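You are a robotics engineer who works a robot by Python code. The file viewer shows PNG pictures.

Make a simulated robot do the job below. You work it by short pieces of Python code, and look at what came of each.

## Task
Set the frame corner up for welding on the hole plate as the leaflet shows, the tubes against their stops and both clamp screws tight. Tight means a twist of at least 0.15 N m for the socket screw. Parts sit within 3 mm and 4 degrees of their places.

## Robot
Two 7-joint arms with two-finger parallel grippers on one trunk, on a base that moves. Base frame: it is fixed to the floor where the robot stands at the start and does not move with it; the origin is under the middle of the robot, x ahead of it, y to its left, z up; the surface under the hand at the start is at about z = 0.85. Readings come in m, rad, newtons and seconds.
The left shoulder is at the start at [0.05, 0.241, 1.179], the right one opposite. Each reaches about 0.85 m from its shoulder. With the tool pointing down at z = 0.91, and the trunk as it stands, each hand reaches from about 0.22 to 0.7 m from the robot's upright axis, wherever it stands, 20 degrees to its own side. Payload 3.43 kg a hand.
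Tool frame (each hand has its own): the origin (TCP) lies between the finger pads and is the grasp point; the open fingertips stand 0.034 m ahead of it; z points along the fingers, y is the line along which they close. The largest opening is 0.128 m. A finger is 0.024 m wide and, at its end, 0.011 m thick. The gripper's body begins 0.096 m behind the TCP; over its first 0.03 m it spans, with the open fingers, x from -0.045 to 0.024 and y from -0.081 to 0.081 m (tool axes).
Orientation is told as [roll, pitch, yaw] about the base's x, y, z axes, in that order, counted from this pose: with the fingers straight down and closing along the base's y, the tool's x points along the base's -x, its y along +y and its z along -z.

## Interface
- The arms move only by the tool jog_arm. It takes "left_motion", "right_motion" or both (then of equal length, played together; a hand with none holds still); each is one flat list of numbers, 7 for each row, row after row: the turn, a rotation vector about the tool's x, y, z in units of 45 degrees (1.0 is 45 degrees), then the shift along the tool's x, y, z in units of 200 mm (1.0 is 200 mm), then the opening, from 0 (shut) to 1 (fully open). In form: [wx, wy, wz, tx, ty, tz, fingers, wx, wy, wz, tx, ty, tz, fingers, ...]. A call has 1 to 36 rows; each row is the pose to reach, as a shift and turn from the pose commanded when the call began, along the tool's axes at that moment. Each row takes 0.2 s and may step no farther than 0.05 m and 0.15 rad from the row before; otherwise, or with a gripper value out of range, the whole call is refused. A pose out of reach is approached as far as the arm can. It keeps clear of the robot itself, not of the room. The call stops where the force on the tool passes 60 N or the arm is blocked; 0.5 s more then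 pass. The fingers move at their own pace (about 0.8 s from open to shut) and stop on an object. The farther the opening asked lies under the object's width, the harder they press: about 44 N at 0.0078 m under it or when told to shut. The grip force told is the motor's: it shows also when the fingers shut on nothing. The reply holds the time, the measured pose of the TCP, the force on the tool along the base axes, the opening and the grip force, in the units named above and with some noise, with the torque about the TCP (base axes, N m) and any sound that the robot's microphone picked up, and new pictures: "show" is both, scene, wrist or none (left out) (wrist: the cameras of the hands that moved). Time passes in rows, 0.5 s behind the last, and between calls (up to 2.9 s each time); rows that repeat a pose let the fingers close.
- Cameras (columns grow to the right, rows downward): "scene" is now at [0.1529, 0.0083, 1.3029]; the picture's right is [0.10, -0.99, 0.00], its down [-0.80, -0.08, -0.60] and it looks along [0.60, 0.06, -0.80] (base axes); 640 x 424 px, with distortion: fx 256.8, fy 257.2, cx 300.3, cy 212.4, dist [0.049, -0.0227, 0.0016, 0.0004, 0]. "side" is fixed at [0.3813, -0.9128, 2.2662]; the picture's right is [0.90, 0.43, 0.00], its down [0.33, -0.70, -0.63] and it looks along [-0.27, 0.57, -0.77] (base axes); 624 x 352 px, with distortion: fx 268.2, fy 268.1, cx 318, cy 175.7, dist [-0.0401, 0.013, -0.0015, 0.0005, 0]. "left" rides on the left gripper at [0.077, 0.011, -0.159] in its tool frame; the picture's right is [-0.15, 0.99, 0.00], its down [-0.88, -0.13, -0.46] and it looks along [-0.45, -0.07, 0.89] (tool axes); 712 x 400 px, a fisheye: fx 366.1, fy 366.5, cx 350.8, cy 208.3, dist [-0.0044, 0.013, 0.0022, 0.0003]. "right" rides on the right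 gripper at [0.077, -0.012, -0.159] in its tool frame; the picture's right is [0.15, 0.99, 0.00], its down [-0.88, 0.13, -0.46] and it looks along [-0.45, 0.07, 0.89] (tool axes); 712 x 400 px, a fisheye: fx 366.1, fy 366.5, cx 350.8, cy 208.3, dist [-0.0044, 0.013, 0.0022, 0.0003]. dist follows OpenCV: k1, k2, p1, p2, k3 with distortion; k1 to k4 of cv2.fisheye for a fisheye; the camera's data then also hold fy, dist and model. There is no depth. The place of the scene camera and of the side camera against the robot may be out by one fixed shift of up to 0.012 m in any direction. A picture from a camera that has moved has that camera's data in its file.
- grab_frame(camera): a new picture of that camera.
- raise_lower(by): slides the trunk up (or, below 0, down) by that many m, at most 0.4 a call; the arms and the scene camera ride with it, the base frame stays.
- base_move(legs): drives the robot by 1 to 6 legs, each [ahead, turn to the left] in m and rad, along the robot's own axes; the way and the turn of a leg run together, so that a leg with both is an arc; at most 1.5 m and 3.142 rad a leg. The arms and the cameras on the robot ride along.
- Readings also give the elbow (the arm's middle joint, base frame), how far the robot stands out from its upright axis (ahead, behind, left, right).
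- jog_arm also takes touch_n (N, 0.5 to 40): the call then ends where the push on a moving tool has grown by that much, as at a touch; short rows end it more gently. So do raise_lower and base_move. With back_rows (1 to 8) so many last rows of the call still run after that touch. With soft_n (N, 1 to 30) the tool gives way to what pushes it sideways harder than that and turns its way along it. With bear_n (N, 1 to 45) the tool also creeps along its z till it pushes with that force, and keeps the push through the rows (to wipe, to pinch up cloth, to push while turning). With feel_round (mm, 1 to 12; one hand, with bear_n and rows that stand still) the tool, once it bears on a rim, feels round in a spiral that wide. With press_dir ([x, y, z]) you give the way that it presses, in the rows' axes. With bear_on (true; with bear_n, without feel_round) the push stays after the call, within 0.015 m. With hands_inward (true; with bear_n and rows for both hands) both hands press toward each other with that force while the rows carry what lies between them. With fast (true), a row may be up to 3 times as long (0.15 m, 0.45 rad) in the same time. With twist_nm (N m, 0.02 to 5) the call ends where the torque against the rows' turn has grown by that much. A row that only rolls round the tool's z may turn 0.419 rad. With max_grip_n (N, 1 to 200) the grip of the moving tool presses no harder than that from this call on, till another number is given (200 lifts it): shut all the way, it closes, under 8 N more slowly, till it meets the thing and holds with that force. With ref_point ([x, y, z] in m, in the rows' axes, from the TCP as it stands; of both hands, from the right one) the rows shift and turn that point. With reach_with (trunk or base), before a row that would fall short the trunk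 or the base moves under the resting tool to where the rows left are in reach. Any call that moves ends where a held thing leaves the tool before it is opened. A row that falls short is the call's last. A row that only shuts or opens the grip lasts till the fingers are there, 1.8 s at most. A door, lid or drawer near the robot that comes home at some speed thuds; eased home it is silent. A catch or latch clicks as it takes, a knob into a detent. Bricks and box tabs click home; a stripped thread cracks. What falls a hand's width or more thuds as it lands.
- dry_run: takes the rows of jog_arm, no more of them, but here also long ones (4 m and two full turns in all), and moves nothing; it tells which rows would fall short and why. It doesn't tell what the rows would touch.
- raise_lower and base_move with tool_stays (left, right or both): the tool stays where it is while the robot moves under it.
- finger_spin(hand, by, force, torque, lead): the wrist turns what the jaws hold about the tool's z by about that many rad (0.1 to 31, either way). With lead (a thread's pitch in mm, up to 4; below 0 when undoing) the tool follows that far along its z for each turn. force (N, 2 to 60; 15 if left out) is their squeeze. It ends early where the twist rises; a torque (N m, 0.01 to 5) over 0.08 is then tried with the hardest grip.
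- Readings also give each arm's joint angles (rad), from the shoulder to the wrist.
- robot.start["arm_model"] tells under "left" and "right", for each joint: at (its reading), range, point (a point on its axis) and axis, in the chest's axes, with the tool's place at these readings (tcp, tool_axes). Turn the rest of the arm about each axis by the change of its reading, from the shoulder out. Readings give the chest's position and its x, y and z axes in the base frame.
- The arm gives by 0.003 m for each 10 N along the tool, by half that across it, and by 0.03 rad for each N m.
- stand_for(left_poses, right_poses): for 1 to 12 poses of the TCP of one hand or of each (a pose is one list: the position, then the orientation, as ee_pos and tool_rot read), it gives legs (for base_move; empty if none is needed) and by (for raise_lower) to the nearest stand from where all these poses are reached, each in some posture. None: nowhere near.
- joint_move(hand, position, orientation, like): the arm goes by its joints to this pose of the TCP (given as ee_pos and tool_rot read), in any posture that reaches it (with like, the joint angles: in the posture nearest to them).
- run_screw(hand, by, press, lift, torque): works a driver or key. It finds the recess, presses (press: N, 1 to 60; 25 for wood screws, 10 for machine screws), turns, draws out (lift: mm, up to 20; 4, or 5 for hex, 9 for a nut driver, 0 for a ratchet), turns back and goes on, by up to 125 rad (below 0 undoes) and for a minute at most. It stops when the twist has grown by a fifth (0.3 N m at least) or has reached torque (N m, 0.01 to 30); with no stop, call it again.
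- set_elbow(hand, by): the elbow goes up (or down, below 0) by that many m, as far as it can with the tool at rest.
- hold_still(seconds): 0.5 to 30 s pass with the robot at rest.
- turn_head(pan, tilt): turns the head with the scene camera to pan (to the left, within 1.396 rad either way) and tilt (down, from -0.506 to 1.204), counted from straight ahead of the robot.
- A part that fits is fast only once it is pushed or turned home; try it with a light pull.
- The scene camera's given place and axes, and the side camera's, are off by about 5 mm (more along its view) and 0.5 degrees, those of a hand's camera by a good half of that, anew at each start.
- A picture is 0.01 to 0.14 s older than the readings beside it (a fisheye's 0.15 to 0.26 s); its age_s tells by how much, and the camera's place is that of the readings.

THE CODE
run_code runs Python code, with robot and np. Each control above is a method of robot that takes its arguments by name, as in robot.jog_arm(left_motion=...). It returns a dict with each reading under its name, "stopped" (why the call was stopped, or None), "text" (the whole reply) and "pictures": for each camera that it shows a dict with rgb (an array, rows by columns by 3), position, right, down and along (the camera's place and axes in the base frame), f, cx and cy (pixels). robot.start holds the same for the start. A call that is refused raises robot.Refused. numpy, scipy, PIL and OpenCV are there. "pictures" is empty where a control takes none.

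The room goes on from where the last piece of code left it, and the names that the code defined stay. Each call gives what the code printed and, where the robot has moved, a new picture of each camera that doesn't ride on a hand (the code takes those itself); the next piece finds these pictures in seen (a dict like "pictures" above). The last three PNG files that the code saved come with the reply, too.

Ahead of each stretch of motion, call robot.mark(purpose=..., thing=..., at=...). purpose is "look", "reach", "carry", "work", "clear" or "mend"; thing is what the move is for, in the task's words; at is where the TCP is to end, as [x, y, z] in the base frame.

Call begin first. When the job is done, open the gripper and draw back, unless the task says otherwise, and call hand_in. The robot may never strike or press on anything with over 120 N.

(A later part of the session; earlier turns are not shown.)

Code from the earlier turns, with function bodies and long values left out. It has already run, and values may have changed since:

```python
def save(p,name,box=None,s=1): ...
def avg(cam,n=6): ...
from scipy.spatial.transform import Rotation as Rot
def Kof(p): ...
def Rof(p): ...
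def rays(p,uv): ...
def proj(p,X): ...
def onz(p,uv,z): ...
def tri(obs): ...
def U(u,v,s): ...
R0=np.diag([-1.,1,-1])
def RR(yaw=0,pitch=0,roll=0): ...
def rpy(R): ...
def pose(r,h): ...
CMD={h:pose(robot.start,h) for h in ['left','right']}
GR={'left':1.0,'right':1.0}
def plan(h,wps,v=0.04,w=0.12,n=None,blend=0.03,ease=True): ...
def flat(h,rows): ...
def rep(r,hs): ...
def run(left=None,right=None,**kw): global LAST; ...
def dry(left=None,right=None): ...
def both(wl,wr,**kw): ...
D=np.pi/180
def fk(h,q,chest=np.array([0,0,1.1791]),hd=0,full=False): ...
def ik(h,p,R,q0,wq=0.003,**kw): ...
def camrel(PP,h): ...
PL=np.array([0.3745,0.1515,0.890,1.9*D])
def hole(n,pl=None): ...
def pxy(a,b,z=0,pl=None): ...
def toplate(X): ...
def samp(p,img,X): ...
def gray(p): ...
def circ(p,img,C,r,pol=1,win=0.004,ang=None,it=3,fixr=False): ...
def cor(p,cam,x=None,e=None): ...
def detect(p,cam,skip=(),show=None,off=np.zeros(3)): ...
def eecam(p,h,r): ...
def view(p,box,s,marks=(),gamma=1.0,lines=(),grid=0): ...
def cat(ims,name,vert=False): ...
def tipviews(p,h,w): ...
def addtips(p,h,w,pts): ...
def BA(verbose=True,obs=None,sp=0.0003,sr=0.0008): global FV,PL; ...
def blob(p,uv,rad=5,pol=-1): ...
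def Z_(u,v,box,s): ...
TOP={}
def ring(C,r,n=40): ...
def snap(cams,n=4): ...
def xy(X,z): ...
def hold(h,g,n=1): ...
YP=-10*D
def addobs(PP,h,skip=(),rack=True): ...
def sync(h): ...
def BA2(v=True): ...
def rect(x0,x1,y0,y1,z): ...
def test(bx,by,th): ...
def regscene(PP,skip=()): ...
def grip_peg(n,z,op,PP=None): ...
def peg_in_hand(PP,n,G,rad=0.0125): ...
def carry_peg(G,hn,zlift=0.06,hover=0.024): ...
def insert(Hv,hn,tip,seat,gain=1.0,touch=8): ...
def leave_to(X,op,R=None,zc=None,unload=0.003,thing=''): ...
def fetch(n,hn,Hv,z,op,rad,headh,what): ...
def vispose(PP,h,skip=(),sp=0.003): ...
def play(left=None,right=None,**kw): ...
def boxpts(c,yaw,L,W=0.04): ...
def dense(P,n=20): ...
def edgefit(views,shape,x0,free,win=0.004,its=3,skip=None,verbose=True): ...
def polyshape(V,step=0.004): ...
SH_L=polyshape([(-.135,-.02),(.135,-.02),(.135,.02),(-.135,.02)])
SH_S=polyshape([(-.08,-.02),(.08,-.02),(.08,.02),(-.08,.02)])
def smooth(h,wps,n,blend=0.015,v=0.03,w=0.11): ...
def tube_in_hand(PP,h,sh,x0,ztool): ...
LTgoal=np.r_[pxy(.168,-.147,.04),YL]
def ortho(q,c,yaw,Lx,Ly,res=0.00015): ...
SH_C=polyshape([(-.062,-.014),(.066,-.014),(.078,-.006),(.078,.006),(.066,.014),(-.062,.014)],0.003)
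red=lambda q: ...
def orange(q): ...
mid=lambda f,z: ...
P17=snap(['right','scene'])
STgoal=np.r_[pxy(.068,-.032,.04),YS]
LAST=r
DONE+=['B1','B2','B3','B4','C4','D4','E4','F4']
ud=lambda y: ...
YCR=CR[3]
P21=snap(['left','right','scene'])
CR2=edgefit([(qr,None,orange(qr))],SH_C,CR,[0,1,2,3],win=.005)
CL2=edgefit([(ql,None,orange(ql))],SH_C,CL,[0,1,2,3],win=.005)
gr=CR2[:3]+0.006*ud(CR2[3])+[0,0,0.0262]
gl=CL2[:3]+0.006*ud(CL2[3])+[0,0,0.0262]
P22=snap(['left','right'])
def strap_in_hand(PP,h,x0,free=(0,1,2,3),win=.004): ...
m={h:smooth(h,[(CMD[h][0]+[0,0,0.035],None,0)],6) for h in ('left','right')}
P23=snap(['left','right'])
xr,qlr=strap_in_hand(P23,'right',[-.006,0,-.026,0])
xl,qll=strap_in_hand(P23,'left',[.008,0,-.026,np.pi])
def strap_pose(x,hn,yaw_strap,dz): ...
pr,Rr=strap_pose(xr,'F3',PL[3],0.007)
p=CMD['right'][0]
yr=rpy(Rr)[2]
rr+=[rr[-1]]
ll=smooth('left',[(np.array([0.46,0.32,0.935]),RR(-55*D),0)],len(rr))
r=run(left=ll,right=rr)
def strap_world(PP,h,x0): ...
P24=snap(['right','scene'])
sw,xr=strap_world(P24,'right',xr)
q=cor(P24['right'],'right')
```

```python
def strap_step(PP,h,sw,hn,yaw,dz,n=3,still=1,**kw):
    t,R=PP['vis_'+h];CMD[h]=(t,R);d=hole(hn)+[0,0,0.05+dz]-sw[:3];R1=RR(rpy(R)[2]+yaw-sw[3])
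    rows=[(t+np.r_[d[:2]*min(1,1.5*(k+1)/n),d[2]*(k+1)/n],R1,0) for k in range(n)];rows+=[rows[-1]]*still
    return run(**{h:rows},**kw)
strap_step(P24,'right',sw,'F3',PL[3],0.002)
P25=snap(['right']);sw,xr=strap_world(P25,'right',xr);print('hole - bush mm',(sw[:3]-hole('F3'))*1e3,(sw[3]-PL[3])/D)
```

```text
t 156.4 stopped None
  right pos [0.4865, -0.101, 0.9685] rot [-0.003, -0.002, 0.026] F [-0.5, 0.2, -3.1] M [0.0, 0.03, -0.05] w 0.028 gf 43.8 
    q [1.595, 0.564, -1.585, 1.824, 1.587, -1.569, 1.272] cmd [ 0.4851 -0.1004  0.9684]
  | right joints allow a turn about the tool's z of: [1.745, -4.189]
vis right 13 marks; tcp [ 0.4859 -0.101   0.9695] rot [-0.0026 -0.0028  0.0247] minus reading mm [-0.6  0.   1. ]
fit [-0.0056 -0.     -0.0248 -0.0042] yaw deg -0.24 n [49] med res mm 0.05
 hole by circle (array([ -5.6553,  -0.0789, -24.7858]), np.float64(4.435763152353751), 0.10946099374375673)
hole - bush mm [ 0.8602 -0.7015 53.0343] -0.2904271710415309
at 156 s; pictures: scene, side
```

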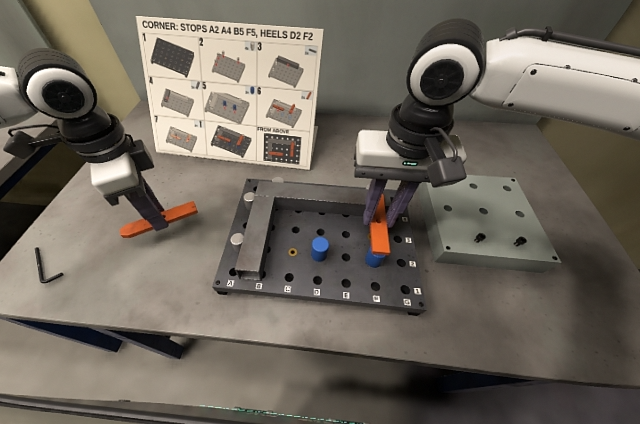

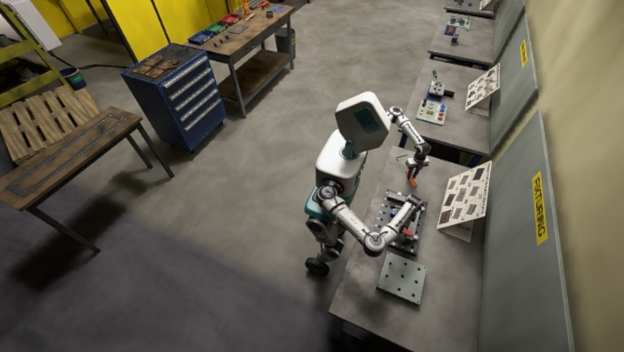

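```python
def strap_down(PP,h,sw,hn,gain=0.7,dz=-0.0015):
    t,R=PP['vis_'+h];CMD[h]=(t,R);d=hole(hn)+[0,0,0.05+dz]-sw[:3];d[:2]*=gain
    rows=[(t+np.r_[d[:2]*a,d[2]*b],R,0) for a,b in ((.6,.15),(1,.35),(1,.7),(1,1),(1,1),(1,1))]
    return run(**{h:rows})
strap_down(P25,'right',sw,'F3')
P25=snap(['right']);sw,xr=strap_world(P25,'right',xr);print('hole - bush mm',(sw[:3]-hole('F3'))*1e3,(sw[3]-PL[3])/D)
```

```text
t 157.7 stopped None
  right pos [0.4873, -0.1004, 0.9671] rot [-0.003, -0.003, 0.026] F [-0.6, -2.2, 4.3] M [-0.02, 0.02, 0.04] w 0.028 gf 44.0 
    q [1.588, 0.564, -1.585, 1.824, 1.581, -1.564, 1.271] cmd [ 0.4853 -0.1005  0.9649]
  | right joints allow a turn about the tool's z of: [1.745, -4.189]
vis right 12 marks; tcp [ 0.4859 -0.1007  0.9673] rot [-0.0016 -0.0042  0.0252] minus reading mm [-1.4 -0.3  0.2]
fit [-0.0056 -0.     -0.0247 -0.004 ] yaw deg -0.23 n [49] med res mm 0.04
 hole by circle (array([ -5.6968,  -0.0721, -24.6826]), np.float64(4.439651149912032), 0.10139101573536724)
hole - bush mm [ 0.8774 -0.4464 50.9689] -0.2553042974991071
at 158 s; pictures: scene, side
```

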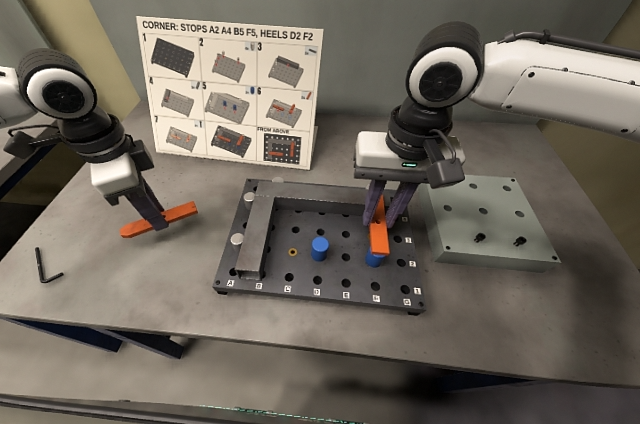

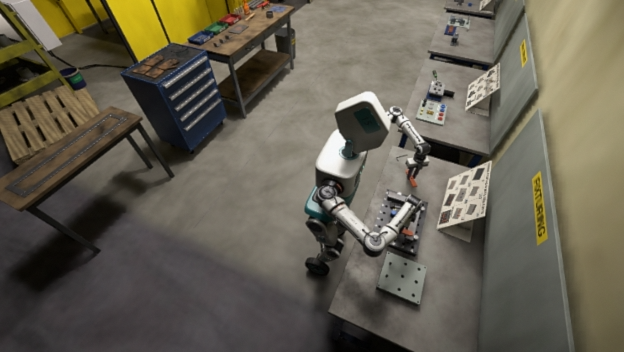

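```python
p,R=CMD['right']
rows=[(p+np.array(d)*1e-3,R,0) for d in ((-.3,0,1.2),(-.8,0,2.0),(-1.3,0,2.0),(-1.3,0,1.6),(-1.3,0,1.6))]
r=run(right=rows)
P25=snap(['right']);sw,xr=strap_world(P25,'right',xr);print('hole - bush mm',(sw[:3]-hole('F3'))*1e3,(sw[3]-PL[3])/D)
```

```text
t 158.8 stopped None
  right pos [0.4859, -0.0991, 0.9673] rot [-0.003, -0.002, 0.026] F [-1.3, -0.2, -0.5] M [0.07, -0.17, 0.01] w 0.028 gf 43.7 
    q [1.59, 0.56, -1.585, 1.824, 1.581, -1.564, 1.274] cmd [ 0.484  -0.1005  0.9665]
  | right joints allow a turn about the tool's z of: [1.745, -4.189]
vis right 12 marks; tcp [ 0.4854 -0.0991  0.9673] rot [-0.0024 -0.0039  0.0246] minus reading mm [-0.5  0.  -0. ]
fit [-0.0056 -0.0001 -0.0246 -0.0041] yaw deg -0.24 n [49] med res mm 0.05
 hole by circle (array([ -5.7529,  -0.0786, -24.5661]), np.float64(4.430392400944661), 0.0913640974272843)
hole - bush mm [ 0.4171  1.1928 51.0389] -0.29287028612174815
at 159 s; pictures: scene, side
```

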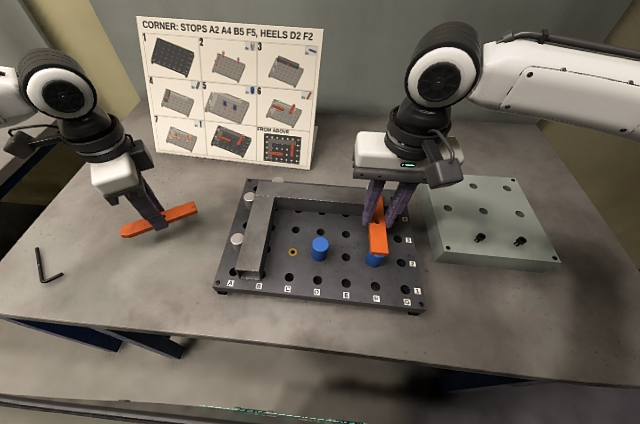

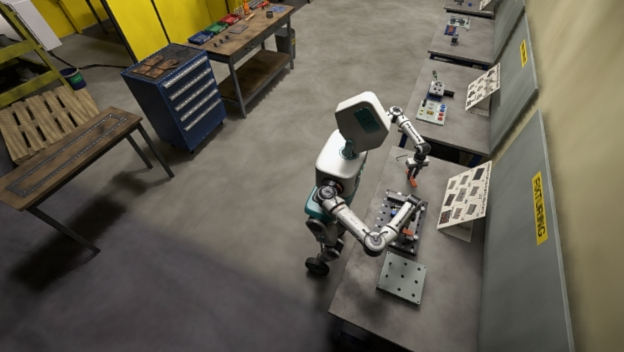

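```python
p,R=CMD['right']
rows=[(p+np.array(d)*1e-3,R,0) for d in ((-.2,-.6,0),(-.4,-1.2,0),(-.4,-1.2,0))]
r=run(right=rows)
P25=snap(['right']);sw,xr=strap_world(P25,'right',xr);print('hole - bush mm',(sw[:3]-hole('F3'))*1e3,(sw[3]-PL[3])/D)
```

```text
t 159.7 stopped None
  right pos [0.486, -0.1012, 0.9664] rot [-0.003, -0.002, 0.026] F [-0.7, 0.5, 0.3] M [0.08, -0.04, -0.03] w 0.028 gf 44.3 
    q [1.588, 0.567, -1.585, 1.829, 1.581, -1.566, 1.272] cmd [ 0.4836 -0.1017  0.9665]
  | right joints allow a turn about the tool's z of: [1.745, -4.189]
vis right 12 marks; tcp [ 0.4853 -0.1014  0.9673] rot [-0.0006 -0.0035  0.0244] minus reading mm [-0.7 -0.2  0.9]
fit [-0.0056 -0.0001 -0.0246 -0.0038] yaw deg -0.22 n [49] med res mm 0.05
 hole by circle (array([ -5.7421,  -0.0664, -24.6027]), np.float64(4.428083784815325), 0.10119160120569093)
hole - bush mm [ 0.2415 -1.1186 51.0177] -0.2871141735187573
at 160 s; pictures: scene, side
```

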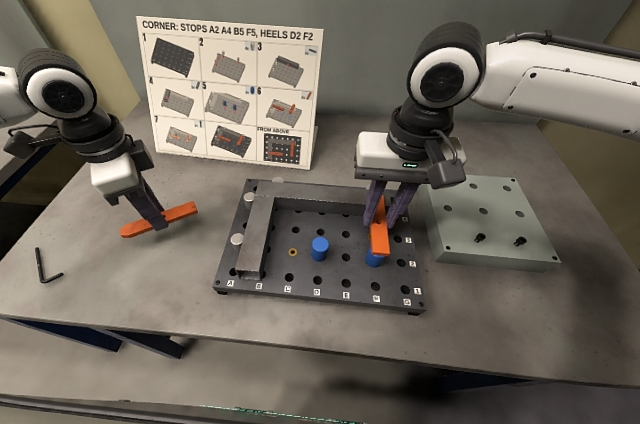

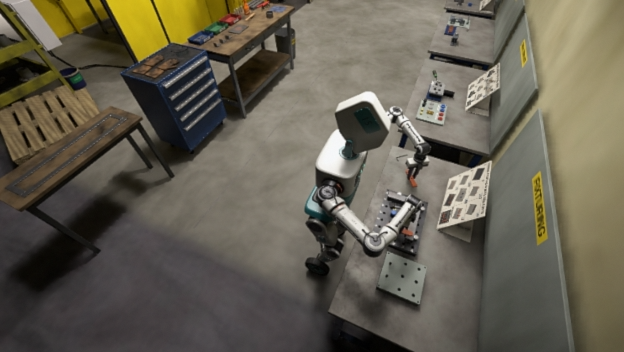

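```python
p,R=CMD['right'];p=p+[0,0.0003,0]
rr=[(p,R,0),(p,R,0.045/.128)]
r=run(right=rr)
CMD['right']=P25['vis_right']
robot.mark(purpose='carry',thing='left clamp strap to C2 (right hand clears towards the screw)',at=list(hole('C2')+[0,0.007,0.076]))
p=CMD['right'][0]
rr=plan('right',[(xy(p,1.0),None,None),(xy(p,1.015),None,None),(xy(TOP['s1'],1.005),RR(YP),0.034),(xy(TOP['s1'],0.975),None,None)],blend=0.02)
CMD['left']=pose(LAST,'left')
pl_,Rl=strap_pose(xl,'C2',PL[3]+np.pi/2,0.007);p=CMD['left'][0];yl=rpy(Rl)[2]
ll=smooth('left',[(xy(p*.9+.1*pl_,0.98),RR(-60*D),0),(xy(p*.7+.3*pl_,0.997),RR(-68*D),0),(xy(pl_,0.995),Rl,0),(pl_,None,0)],21,blend=0.015);ll+=[ll[-1]]
rr+=[rr[-1]]*(len(ll)-len(rr))
print([round(np.linalg.norm(a[0]-b[0]),2) for a,b in zip(ll,rr)])
dry(left=ll,right=rr);r=run(left=ll,right=rr)
P26=snap(['left','right','scene']);DONE+=['F3'];swl,xl=strap_world(P26,'left',xl);print('hole - bush mm',(swl[:3]-hole('C2'))*1e3,(swl[3]-PL[3])/D)
q=cor(P26['left'],'left');view(q,(0,0,712,400),2,lines=[SH_C.outline(swl),ring(hole('C2'),.004)]).save('a.png')
vispose(P26,'right',DONE);q=cor(P26['right'],'right');view(q,(0,0,712,400),2,lines=[ring(TOP[n],.0065) for n in ('s1','s2')]+[SH_C.outline(np.r_[hole('F3')+[0,0,.05],PL[3]])]).save('b.png')
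```

```text
t 160.4 stopped None
  right pos [0.4861, -0.1001, 0.9658] rot [-0.003, -0.002, 0.026] F [0.2, 0.6, 0.1] M [0.02, 0.0, -0.02] w 0.0446 gf 0.1 
    q [1.587, 0.564, -1.585, 1.826, 1.58, -1.564, 1.274] cmd [ 0.4836 -0.1014  0.9665]
  | right joints allow a turn about the tool's z of: [1.745, -4.189]
[np.float64(0.42), np.float64(0.43), np.float64(0.46), np.float64(0.49), np.float64(0.51), np.float64(0.54), np.float64(0.55), np.float64(0.54), np.float64(0.52), np.float64(0.5), np.float64(0.48), np.float64(0.46), np.float64(0.44), np.float64(0.42), np.float64(0.4), np.float64(0.38), np.float64(0.36), np.float64(0.36), np.float64(0.36), np.float64(0.36), np.float64(0.36), np.float64(0.36)]
dry: every row is in reach
t 165.0 stopped None
  left pos [0.4264, 0.0545, 0.9762] rot [-0.004, -0.002, -1.552] F [-0.3, -0.4, -3.3] M [0.01, -0.03, -0.01] w 0.0276 gf 44.6 
    q [1.606, 0.403, -1.576, 1.915, 1.607, -1.566, -0.077] cmd [0.4254 0.0551 0.9741]
  right pos [0.4947, -0.2934, 0.9733] rot [-0.004, 0.002, -0.174] F [0.4, -0.4, 0.4] M [0.0, 0.0, 0.04] w 0.0339 gf 0.1 
    q [1.59, 1.086, -1.567, 1.885, 1.585, -1.59, 1.011] cmd [ 0.4945 -0.2957  0.975 ]
  | left joints allow a turn about the tool's z of: [2.793, -3.142]
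  | right joints allow a turn about the tool's z of: [1.92, -4.014]
vis left 3 marks; tcp [0.4255 0.0529 0.9754] rot [-0.0038 -0.0018 -1.5511] minus reading mm [-0.9 -1.6 -0.8]
fit [ 0.0071  0.0001 -0.0257  3.1406] yaw deg 179.94 n [44] med res mm 0.05
 hole by circle (array([  7.2852,   0.0116, -25.652 ]), np.float64(4.470405678043473), 0.06880677180001207)
hole - bush mm [-0.0945 -2.439  58.0914] 89.60382775239789
vis right 10 marks; tcp [ 0.4948 -0.295   0.9746] rot [-0.0017  0.0013 -0.1744] minus reading mm [ 0.1 -1.6  1.3]
at 165 s; pictures: scene, side, a.png, b.png
```

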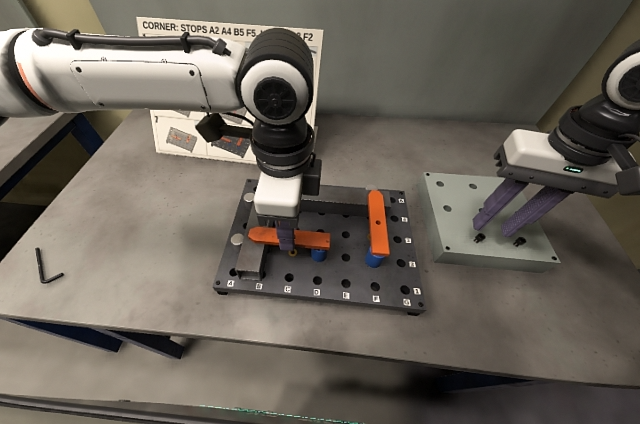

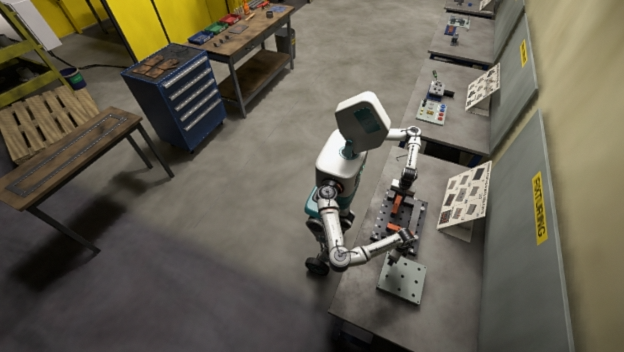

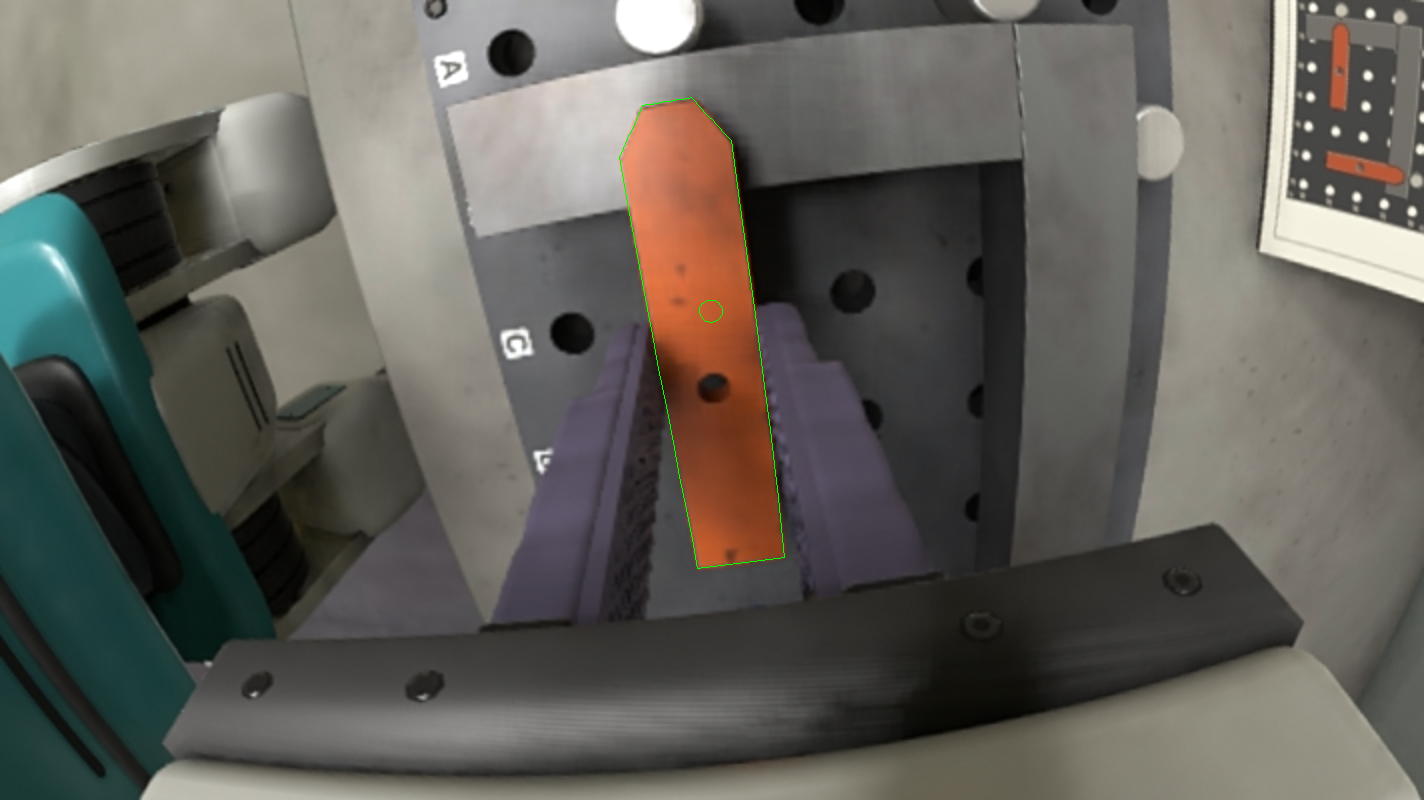

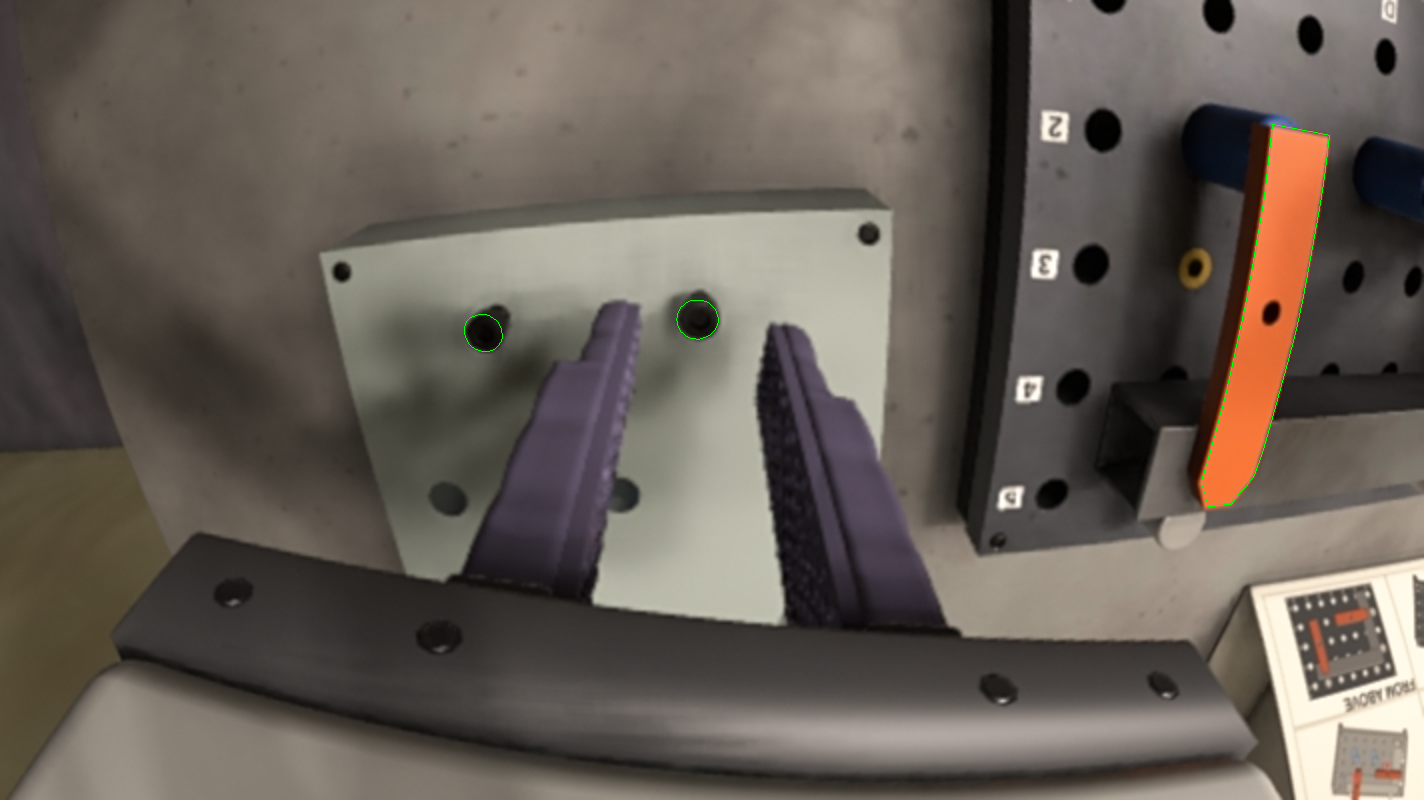

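```python
sw_=swl.copy();sw_[:2]=hole('C2')[:2]+(swl[:2]-hole('C2')[:2])*0.8
strap_step(P26,'left',sw_,'C2',swl[3]+0.002,0.0025)
P27=snap(['left','scene']);swl,xl=strap_world(P27,'left',xl);print('hole - bush mm',(swl[:3]-hole('C2'))*1e3,(swl[3]-PL[3])/D-90)
qS27=regscene(P27,DONE);x=edgefit([(qS27,None,orange(qS27))],SH_C,np.r_[hole('F3')+[0,0,.0505],PL[3]],[0,1,3],win=.003);print('F3 strap',(x[:3]-hole('F3'))*1e3)
```

```text
t 165.9 stopped None
  left pos [0.4262, 0.057, 0.9686] rot [0.006, -0.001, -1.549] F [1.0, -0.4, -2.4] M [0.02, -0.01, 0.01] w 0.0276 gf 43.1 
    q [1.595, 0.414, -1.587, 1.929, 1.585, -1.555, -0.072] cmd [0.4256 0.0548 0.9698]
  | left joints allow a turn about the tool's z of: [2.793, -3.142]
vis left 3 marks; tcp [0.4252 0.0551 0.9702] rot [ 0.006  -0.001  -1.5495] minus reading mm [-1.  -1.9  1.6]
fit [ 0.0072  0.0001 -0.0257  3.1409] yaw deg 179.96 n [44] med res mm 0.06
 hole by circle (array([  7.3582,   0.0101, -25.7444]), np.float64(4.441179039909828), 0.07210687485562979)
hole - bush mm [-0.1163 -0.2887 52.8737] -0.2855004239854537
scene 10 [-0.3  0.5 -0.4 -0.3 -0.6 -1.3]
fit [ 0.4778 -0.1007  0.9421  0.028 ] yaw deg 1.60 n [103] med res mm 0.56
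F3 strap [-1.6855 -0.1427 50.5   ]
at 166 s; pictures: scene, side
```

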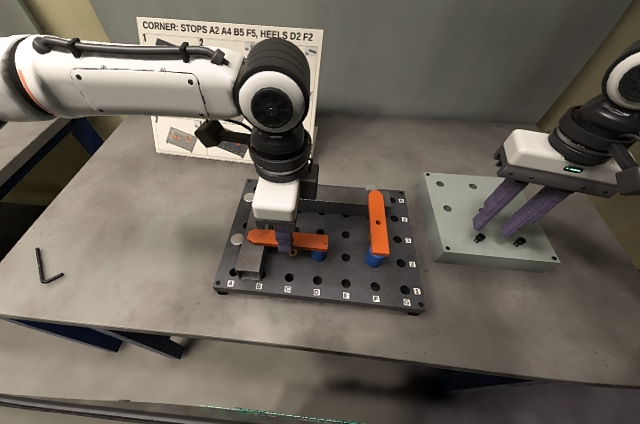

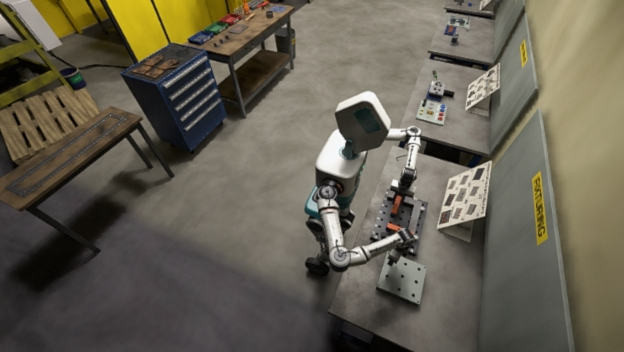

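```python
strap_down(P27,'left',swl,'C2',gain=0.0,dz=-0.0005)
P27=snap(['left']);swl,xl=strap_world(P27,'left',xl);print('hole - bush mm',(swl[:3]-hole('C2'))*1e3,(swl[3]-PL[3])/D-90)
q=cor(P27['left'],'left');view(q,(0,0,712,400),2,lines=[SH_S.outline(STgoal),SH_L.outline(LTgoal)]+[ring(hole(n),.008) for n in ('A1','C1','C3')]).save('a.png')
```

```text
t 167.2 stopped None
  left pos [0.4265, 0.057, 0.9682] rot [0.004, 0.001, -1.549] F [0.0, 0.1, 2.5] M [0.08, 0.09, 0.03] w 0.0276 gf 44.0 
    q [1.593, 0.412, -1.588, 1.925, 1.583, -1.555, -0.073] cmd [0.4252 0.0551 0.9669]
  | left joints allow a turn about the tool's z of: [2.793, -2.967]
vis left 3 marks; tcp [0.4253 0.0559 0.9679] rot [ 0.004   0.0009 -1.55  ] minus reading mm [-1.2 -1.1 -0.3]
fit [ 0.0073  0.0001 -0.0258  3.1415] yaw deg 180.00 n [44] med res mm 0.08
 hole by circle (array([  7.4055,   0.0112, -25.7849]), np.float64(4.464982705872984), 0.08677326747274333)
hole - bush mm [ 0.0151  0.4581 50.4692] -0.27717951723515455
at 167 s; pictures: scene, side, a.png
```

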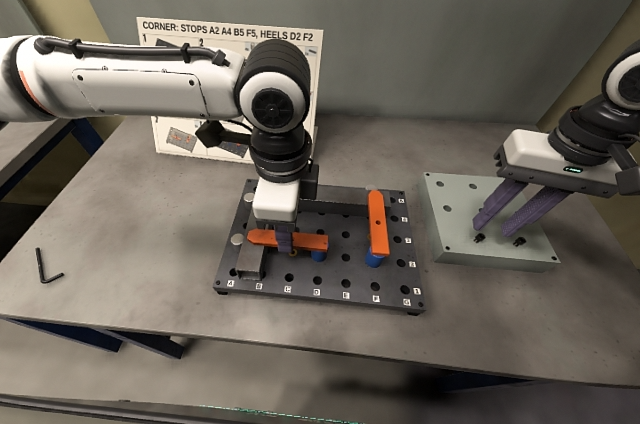

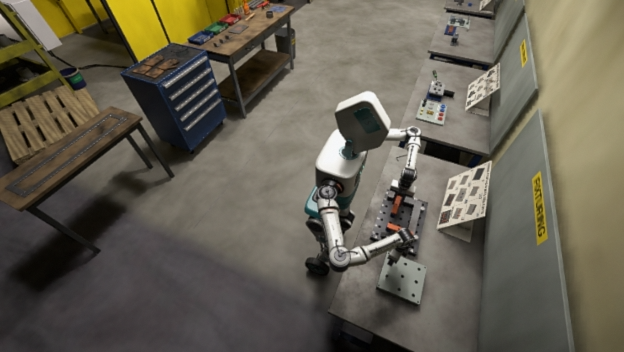

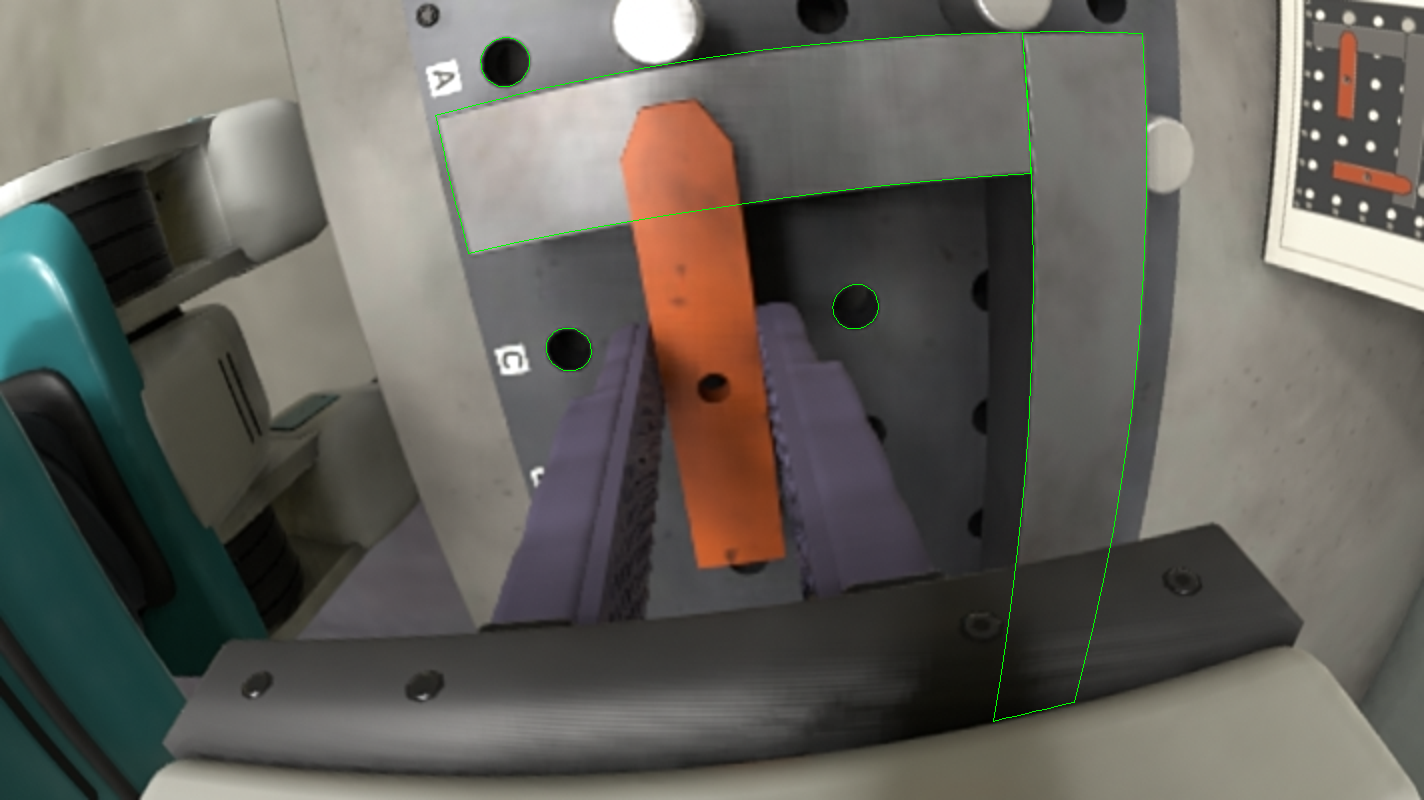

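```python
robot.mark(purpose='reach',thing='first clamp screw (left hand clears the strap)',at=list(xy(TOP['s1'],0.942)))
p,R=CMD['left'];p=p+[0,0,0.0008];ll=[(p,R,0.045/.128)]
r=run(left=ll)
CMD['right']=P26['vis_right']
ll=plan('left',[(xy(p,1.0),None,None),(xy(p,1.02),None,None),(np.array([0.44,0.36,1.03]),RR(-8*D),0.08)],blend=0.02)
rr=plan('right',[(xy(TOP['s1'],0.9425),RR(YP),0.03)],v=0.01);rr=[(CMD['right'][0],CMD['right'][1],GR['right'])]*(len(ll)-len(rr)-1)+rr+[rr[-1]]
r=run(left=ll,right=rr)
P28=snap(['right','left','scene']);t,R=vispose(P28,'right',DONE);q=cor(P28['right'],'right')
def screwlines(T,ax=np.array([0,0,-1.]),L=0.06):
    return [ring(T,.0065),ring(T+ax*.008,.0065),ring(T+ax*(.008+L),.004)]
print('head in tool',R.T@(TOP['s1']-t)*1e3)
q24=cor(P24['right'],'right');q21=cor(P21['right'],'right')
def crop_at(q,X,hw,s,**k):
    u,v=proj(q,X)[0].astype(int);return view(q,(u-hw,v-hw,u+hw,v+hw),s,**k)
cat([crop_at(qq,TOP['s1']-[0,0,.006],25,10,lines=screwlines(TOP['s1'],L=.0095),gamma=.6) for qq in (q,q24,q21)],'a.png')
vispose(P28,'left',DONE);view(cor(P28['left'],'left'),(0,0,712,400),2).save('b.png')
```

```text
t 168.4 stopped None
  left pos [0.427, 0.0563, 0.966] rot [0.006, 0.001, -1.549] F [0.2, 0.0, -0.8] M [0.02, 0.01, -0.02] w 0.0449 gf 0.0 
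    q [1.59, 0.408, -1.59, 1.923, 1.58, -1.553, -0.072] cmd [0.4252 0.0551 0.9677]
  | left joints allow a turn about the tool's z of: [2.793, -2.967]
t 172.2 stopped None
  left pos [0.4407, 0.3631, 1.0297] rot [0.006, 0.007, -0.139] F [-0.1, 0.9, -1.0] M [0.03, -0.01, 0.0] w 0.0826 gf 0.1 
    q [1.698, 1.244, -1.508, 1.937, 1.674, -1.735, 0.525] cmd [0.44 0.36 1.03]
  right pos [0.4943, -0.2939, 0.9422] rot [-0.003, 0.002, -0.174] F [-0.7, -0.7, 0.0] M [-0.04, -0.01, -0.01] w 0.0309 gf 0.0 
    q [1.527, 1.086, -1.59, 1.885, 1.534, -1.525, 1.012] cmd [ 0.4945 -0.2957  0.9425]
  | left joints allow a turn about the tool's z of: [3.491, -2.443]
  | right joints allow a turn about the tool's z of: [1.92, -4.014]
vis right 9 marks; tcp [ 0.4941 -0.2951  0.9424] rot [-0.0006  0.0009 -0.1746] minus reading mm [-0.2 -1.2  0.2]
head in tool [-0.5153 -0.4205 27.967 ]
vis left 6 marks; tcp [0.4397 0.3626 1.0297] rot [ 0.006   0.0066 -0.1393] minus reading mm [-1.  -0.5  0. ]
at 172 s; pictures: scene, side, a.png, b.png
```

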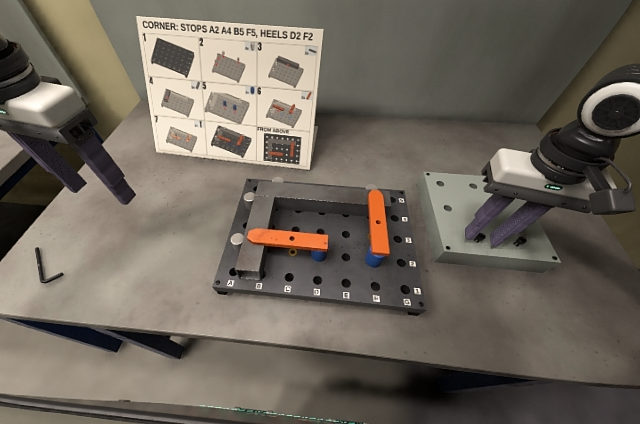

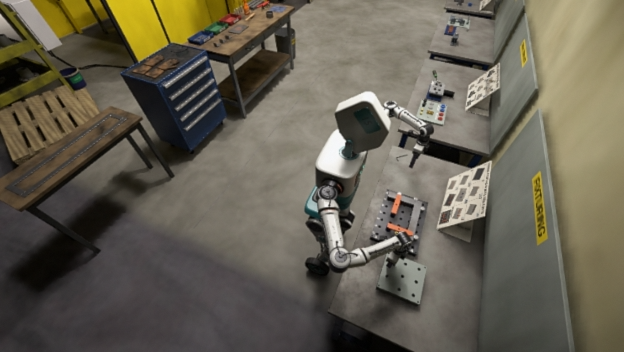

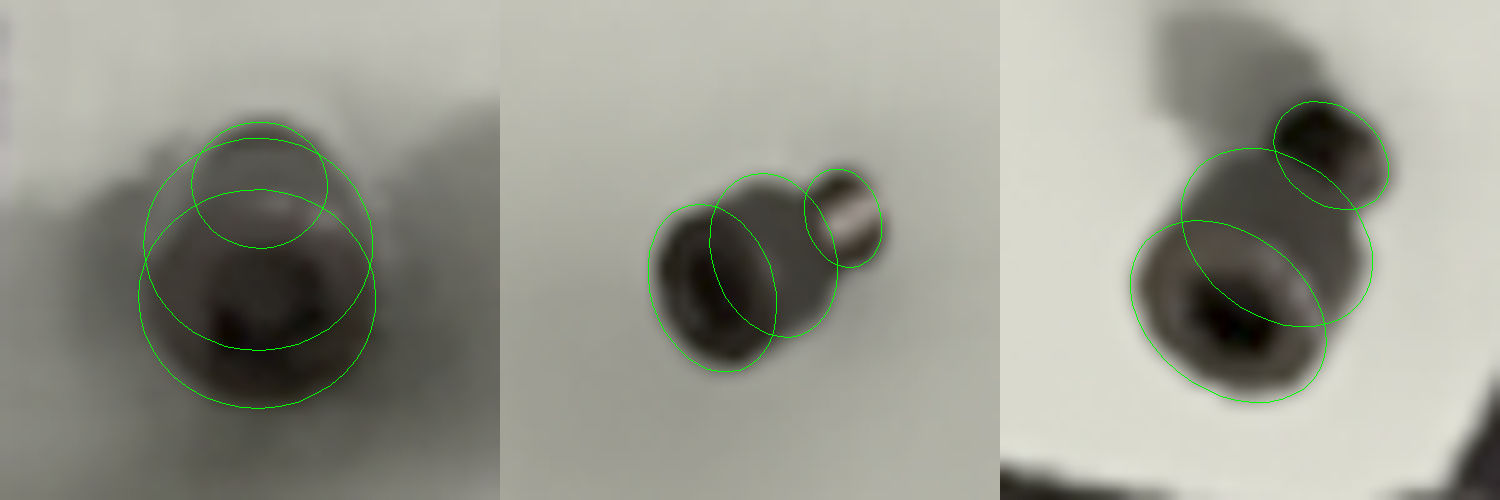

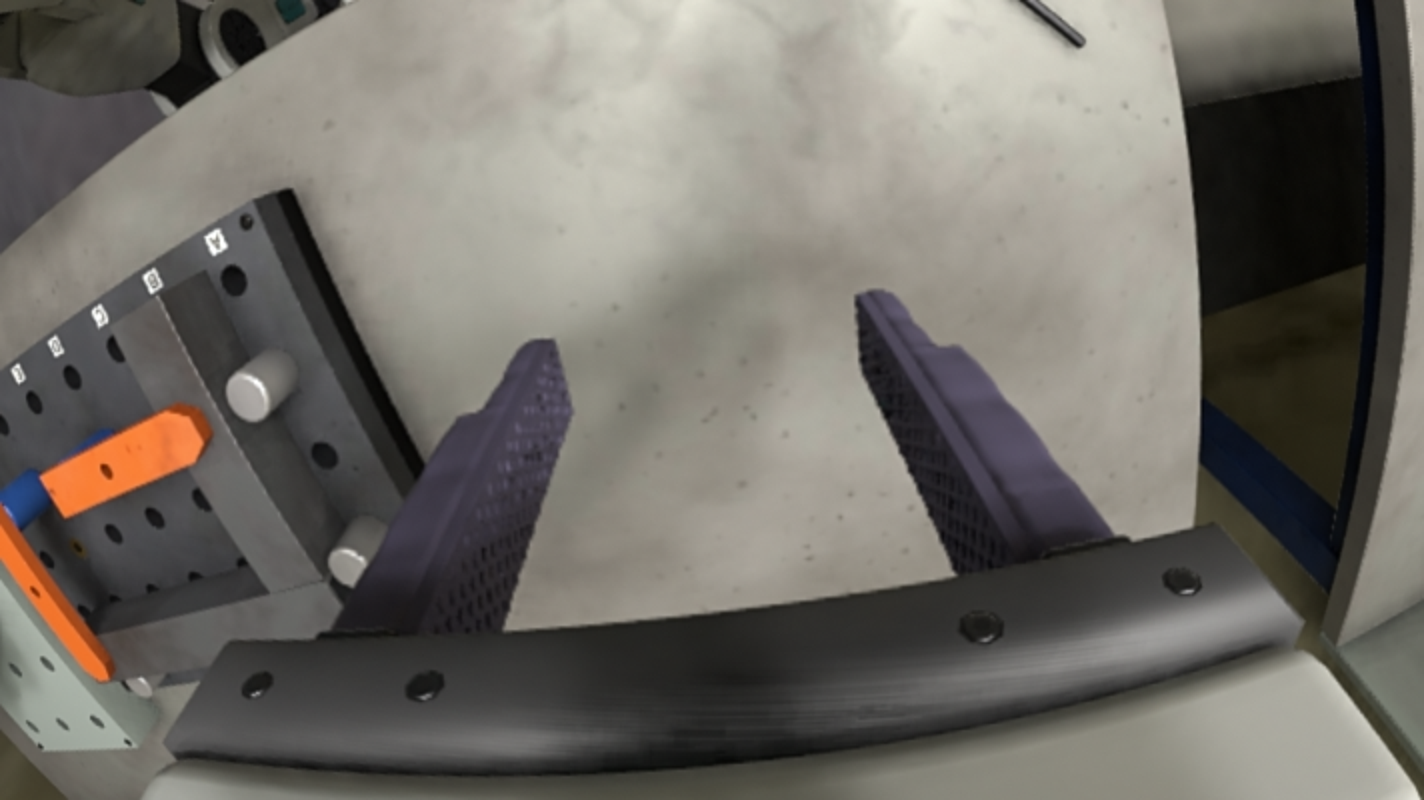

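```python
p,R=CMD['right'];p=p-[0,0,0.0008]
r=run(right=[(p,R,GR['right']),(p,R,0.0)])
GS1=snap(['right']);tg,Rg=vispose(GS1,'right',DONE);oH=Rg.T@(TOP['s1']-tg);print('head in tool',oH*1e3)
assert abs(r['right_width']-0.0125)<0.002
robot.mark(purpose='carry',thing='clamp screw to the F3 strap',at=list(hole('F3')+[0,0,0.095]))
A=hole('F3');p=CMD['right'][0]
rows=smooth('right',[(p+[0,0,0.07],None,0),(xy(p,1.035),None,0),(xy(p*.7+.3*A,1.058),None,0),(xy(A,1.058),None,0),(xy(A,1.048),None,0)],20,blend=0.012);rows+=[rows[-1]]
print([tuple(np.round(x[0],3).tolist()) for x in rows[::2]])
r=run(right=rows)
P29=snap(['right','left','scene'],8);t,R=vispose(P29,'right',DONE);q=cor(P29['right'],'right');qS29=regscene(P29,DONE);vispose(P29,'left',DONE);ql=cor(P29['left'],'left')
T=t+R@oH;Ls=screwlines(T,R[:,2],0.055)
cat([crop_at(qq,T-[0,0,.035],hw,s,lines=Ls,gamma=.6) for qq,hw,s in ((q,35,10),(qS29,35,10))],'a.png')
view(ql,(0,200,150,400),5,lines=Ls).save('b.png')
```

```text
t 173.1 stopped None
  right pos [0.4922, -0.2944, 0.9414] rot [-0.003, 0.002, -0.174] F [-0.3, 0.3, -0.7] M [0.01, 0.02, 0.03] w 0.0116 gf 44.0 
    q [1.524, 1.086, -1.59, 1.887, 1.531, -1.522, 1.012] cmd [ 0.4945 -0.2957  0.9417]
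  | right joints allow a turn about the tool's z of: [1.92, -4.014]
vis right 9 marks; tcp [ 0.4935 -0.295   0.9409] rot [-0.001   0.0013 -0.1745] minus reading mm [ 1.3 -0.6 -0.5]
head in tool [-1.1173 -0.416  26.4235]
[(0.494, -0.296, 0.943), (0.494, -0.296, 0.956), (0.494, -0.296, 0.988), (0.494, -0.295, 1.029), (0.492, -0.261, 1.049), (0.489, -0.221, 1.058), (0.485, -0.178, 1.058), (0.482, -0.137, 1.058), (0.48, -0.106, 1.057), (0.48, -0.101, 1.049), (0.48, -0.101, 1.048)]
t 177.5 stopped None
  right pos [0.4793, -0.1006, 1.0471] rot [-0.003, 0.002, -0.174] F [-0.4, 0.7, -0.6] M [-0.01, 0.02, -0.01] w 0.0116 gf 44.0 
    q [1.724, 0.559, -1.494, 1.812, 1.738, -1.695, 1.48] cmd [ 0.4795 -0.1005  1.048 ]
  | right joints allow a turn about the tool's z of: [1.571, -4.363]
vis right 11 marks; tcp [ 0.4791 -0.1003  1.0482] rot [-0.002   0.0014 -0.1751] minus reading mm [-0.2  0.3  1.1]
scene 10 [-0.1  0.4 -0.2 -0.2  0.  -1. ]
vis left 6 marks; tcp [0.4395 0.3625 1.0297] rot [ 0.0063  0.0069 -0.1391] minus reading mm [-1.3 -0.5  0. ]
at 177 s; pictures: scene, side, a.png, b.png
```

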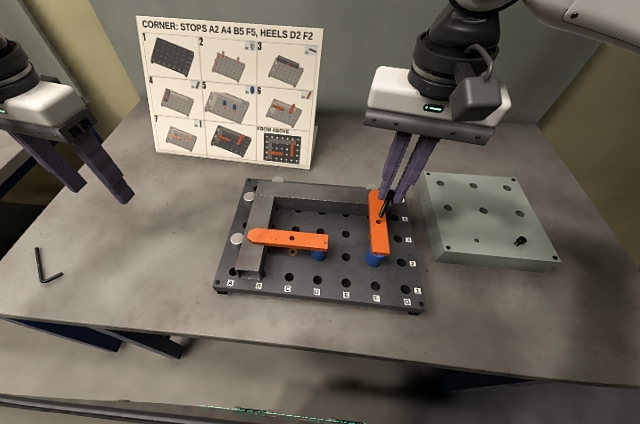

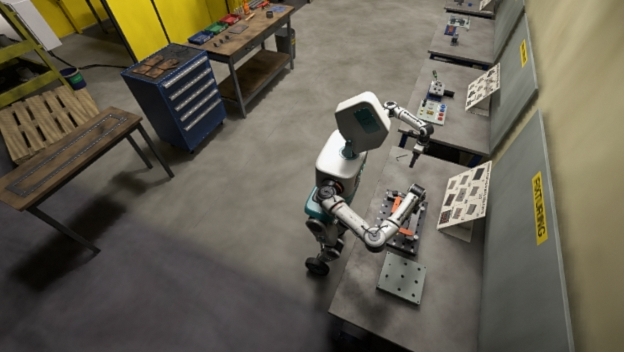

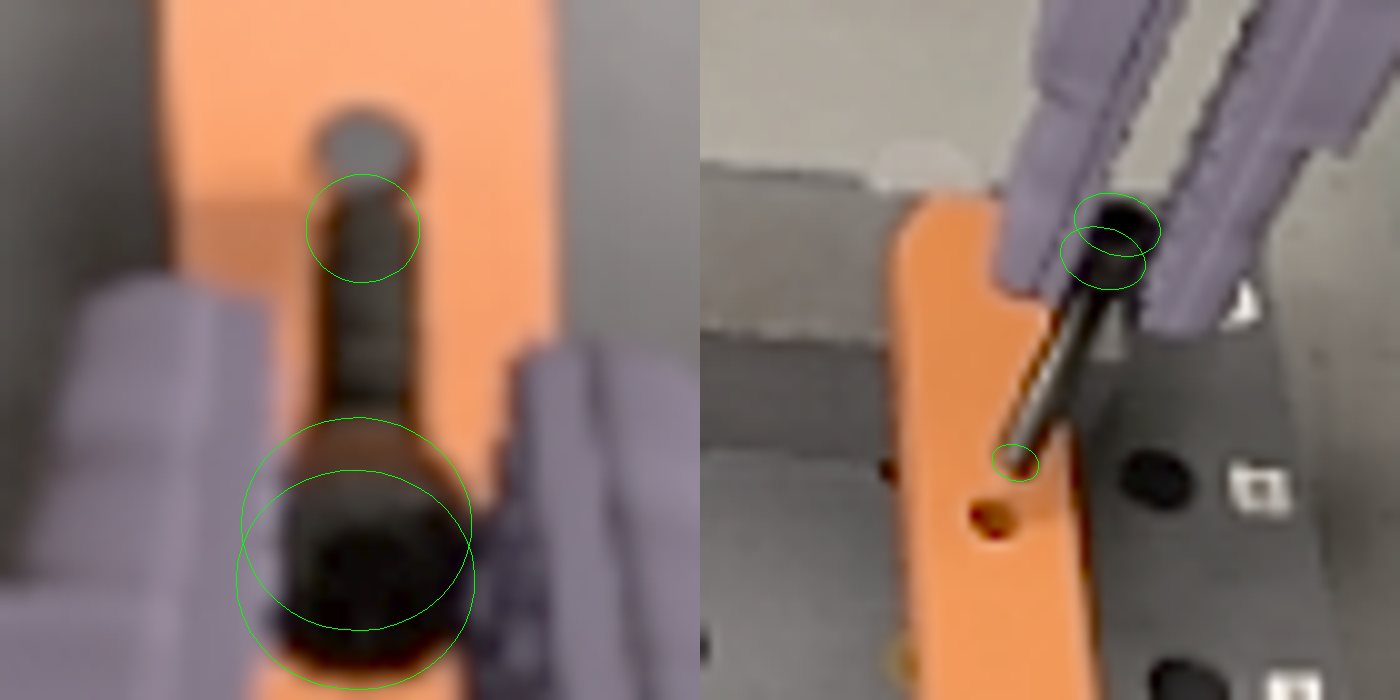

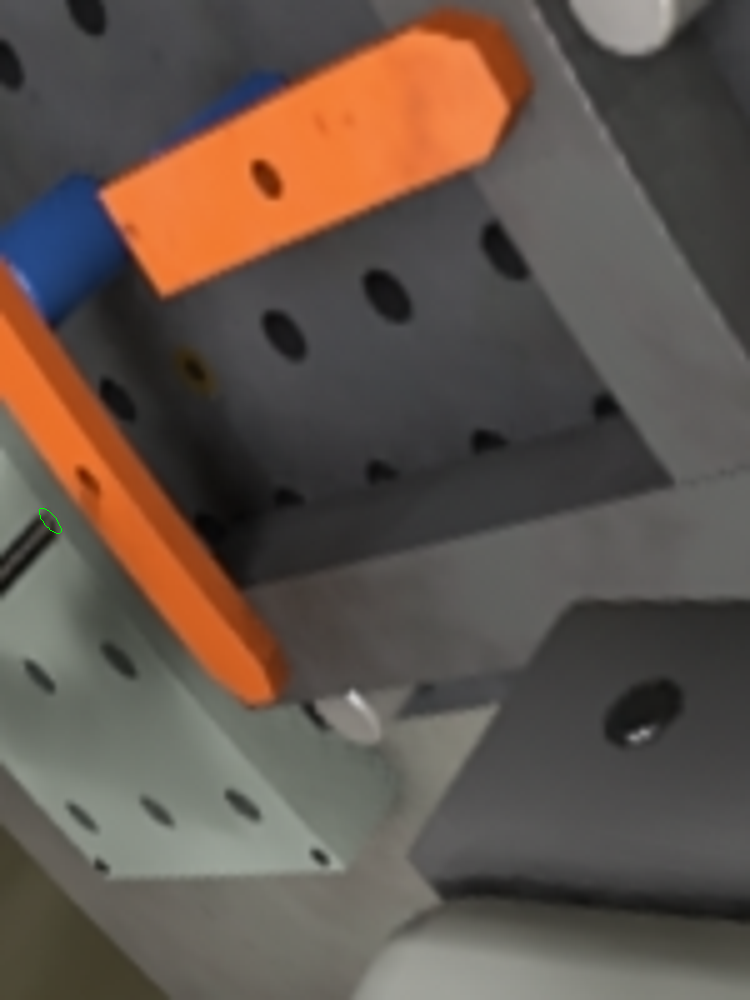

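```python
def cz(q,X,hw,s,uv):
    u,v=proj(q,X)[0].astype(int);return Z_(uv[0],uv[1],(u-hw,v-hw),s)
C0=T-[0,0,.035]
tip,res=tri([(q,cz(q,C0,35,10,(370,233))),(qS29,cz(qS29,C0,35,10,(316,460))),(ql,Z_(51,521,(0,200),5))]);print('tip',(tip-hole('F3'))*1e3,res,'in tool',R.T@(tip-t)*1e3)
hh,res=tri([(q,cz(q,C0,35,10,(365,158))),(qS29,cz(qS29,C0,35,10,(293,519))),(ql,Z_(88,482,(0,200),5))]);print('hole',(hh-hole('F3'))*1e3,res)
x=edgefit([(q,lambda P,uv:uv[:,1]<150,orange(q))],SH_C,np.r_[hole('F3')+[0,0,.0505],PL[3]],[0,1,3],win=.003);print('F3 strap',(x[:3]-hole('F3'))*1e3)
q17=cor(P17['right'],'right');print('bush',circ(q17,gray(q17),hole('C2'),.0034,1,.002),hole('C2'))
view(q,(0,0,712,400),2,lines=[SH_C.outline(x)]).save('a.png')
```

```text
tip [ 0.7002 -0.2456 67.2199] [array([-0.3, -0. ]), array([-0.2,  0.1]), array([-0. ,  0.2])] in tool [-1.3137 -0.1201 89.3023]
hole [ 0.3896 -0.5932 50.18  ] [array([-0.1,  0.2]), array([-0.1, -0.1]), array([-0.1, -0.2])]
fit [ 0.4798 -0.1012  0.9421  0.0229] yaw deg 1.31 n [55] med res mm 0.11
F3 strap [ 0.3192 -0.689  50.5   ]
bush (array([0.4257, 0.0482, 0.8916]), np.float64(0.003895390151094891), 0.07111758252328698, 5.3286939517868035) [0.4257 0.0482 0.8916]
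at 177 s; pictures: a.png
```

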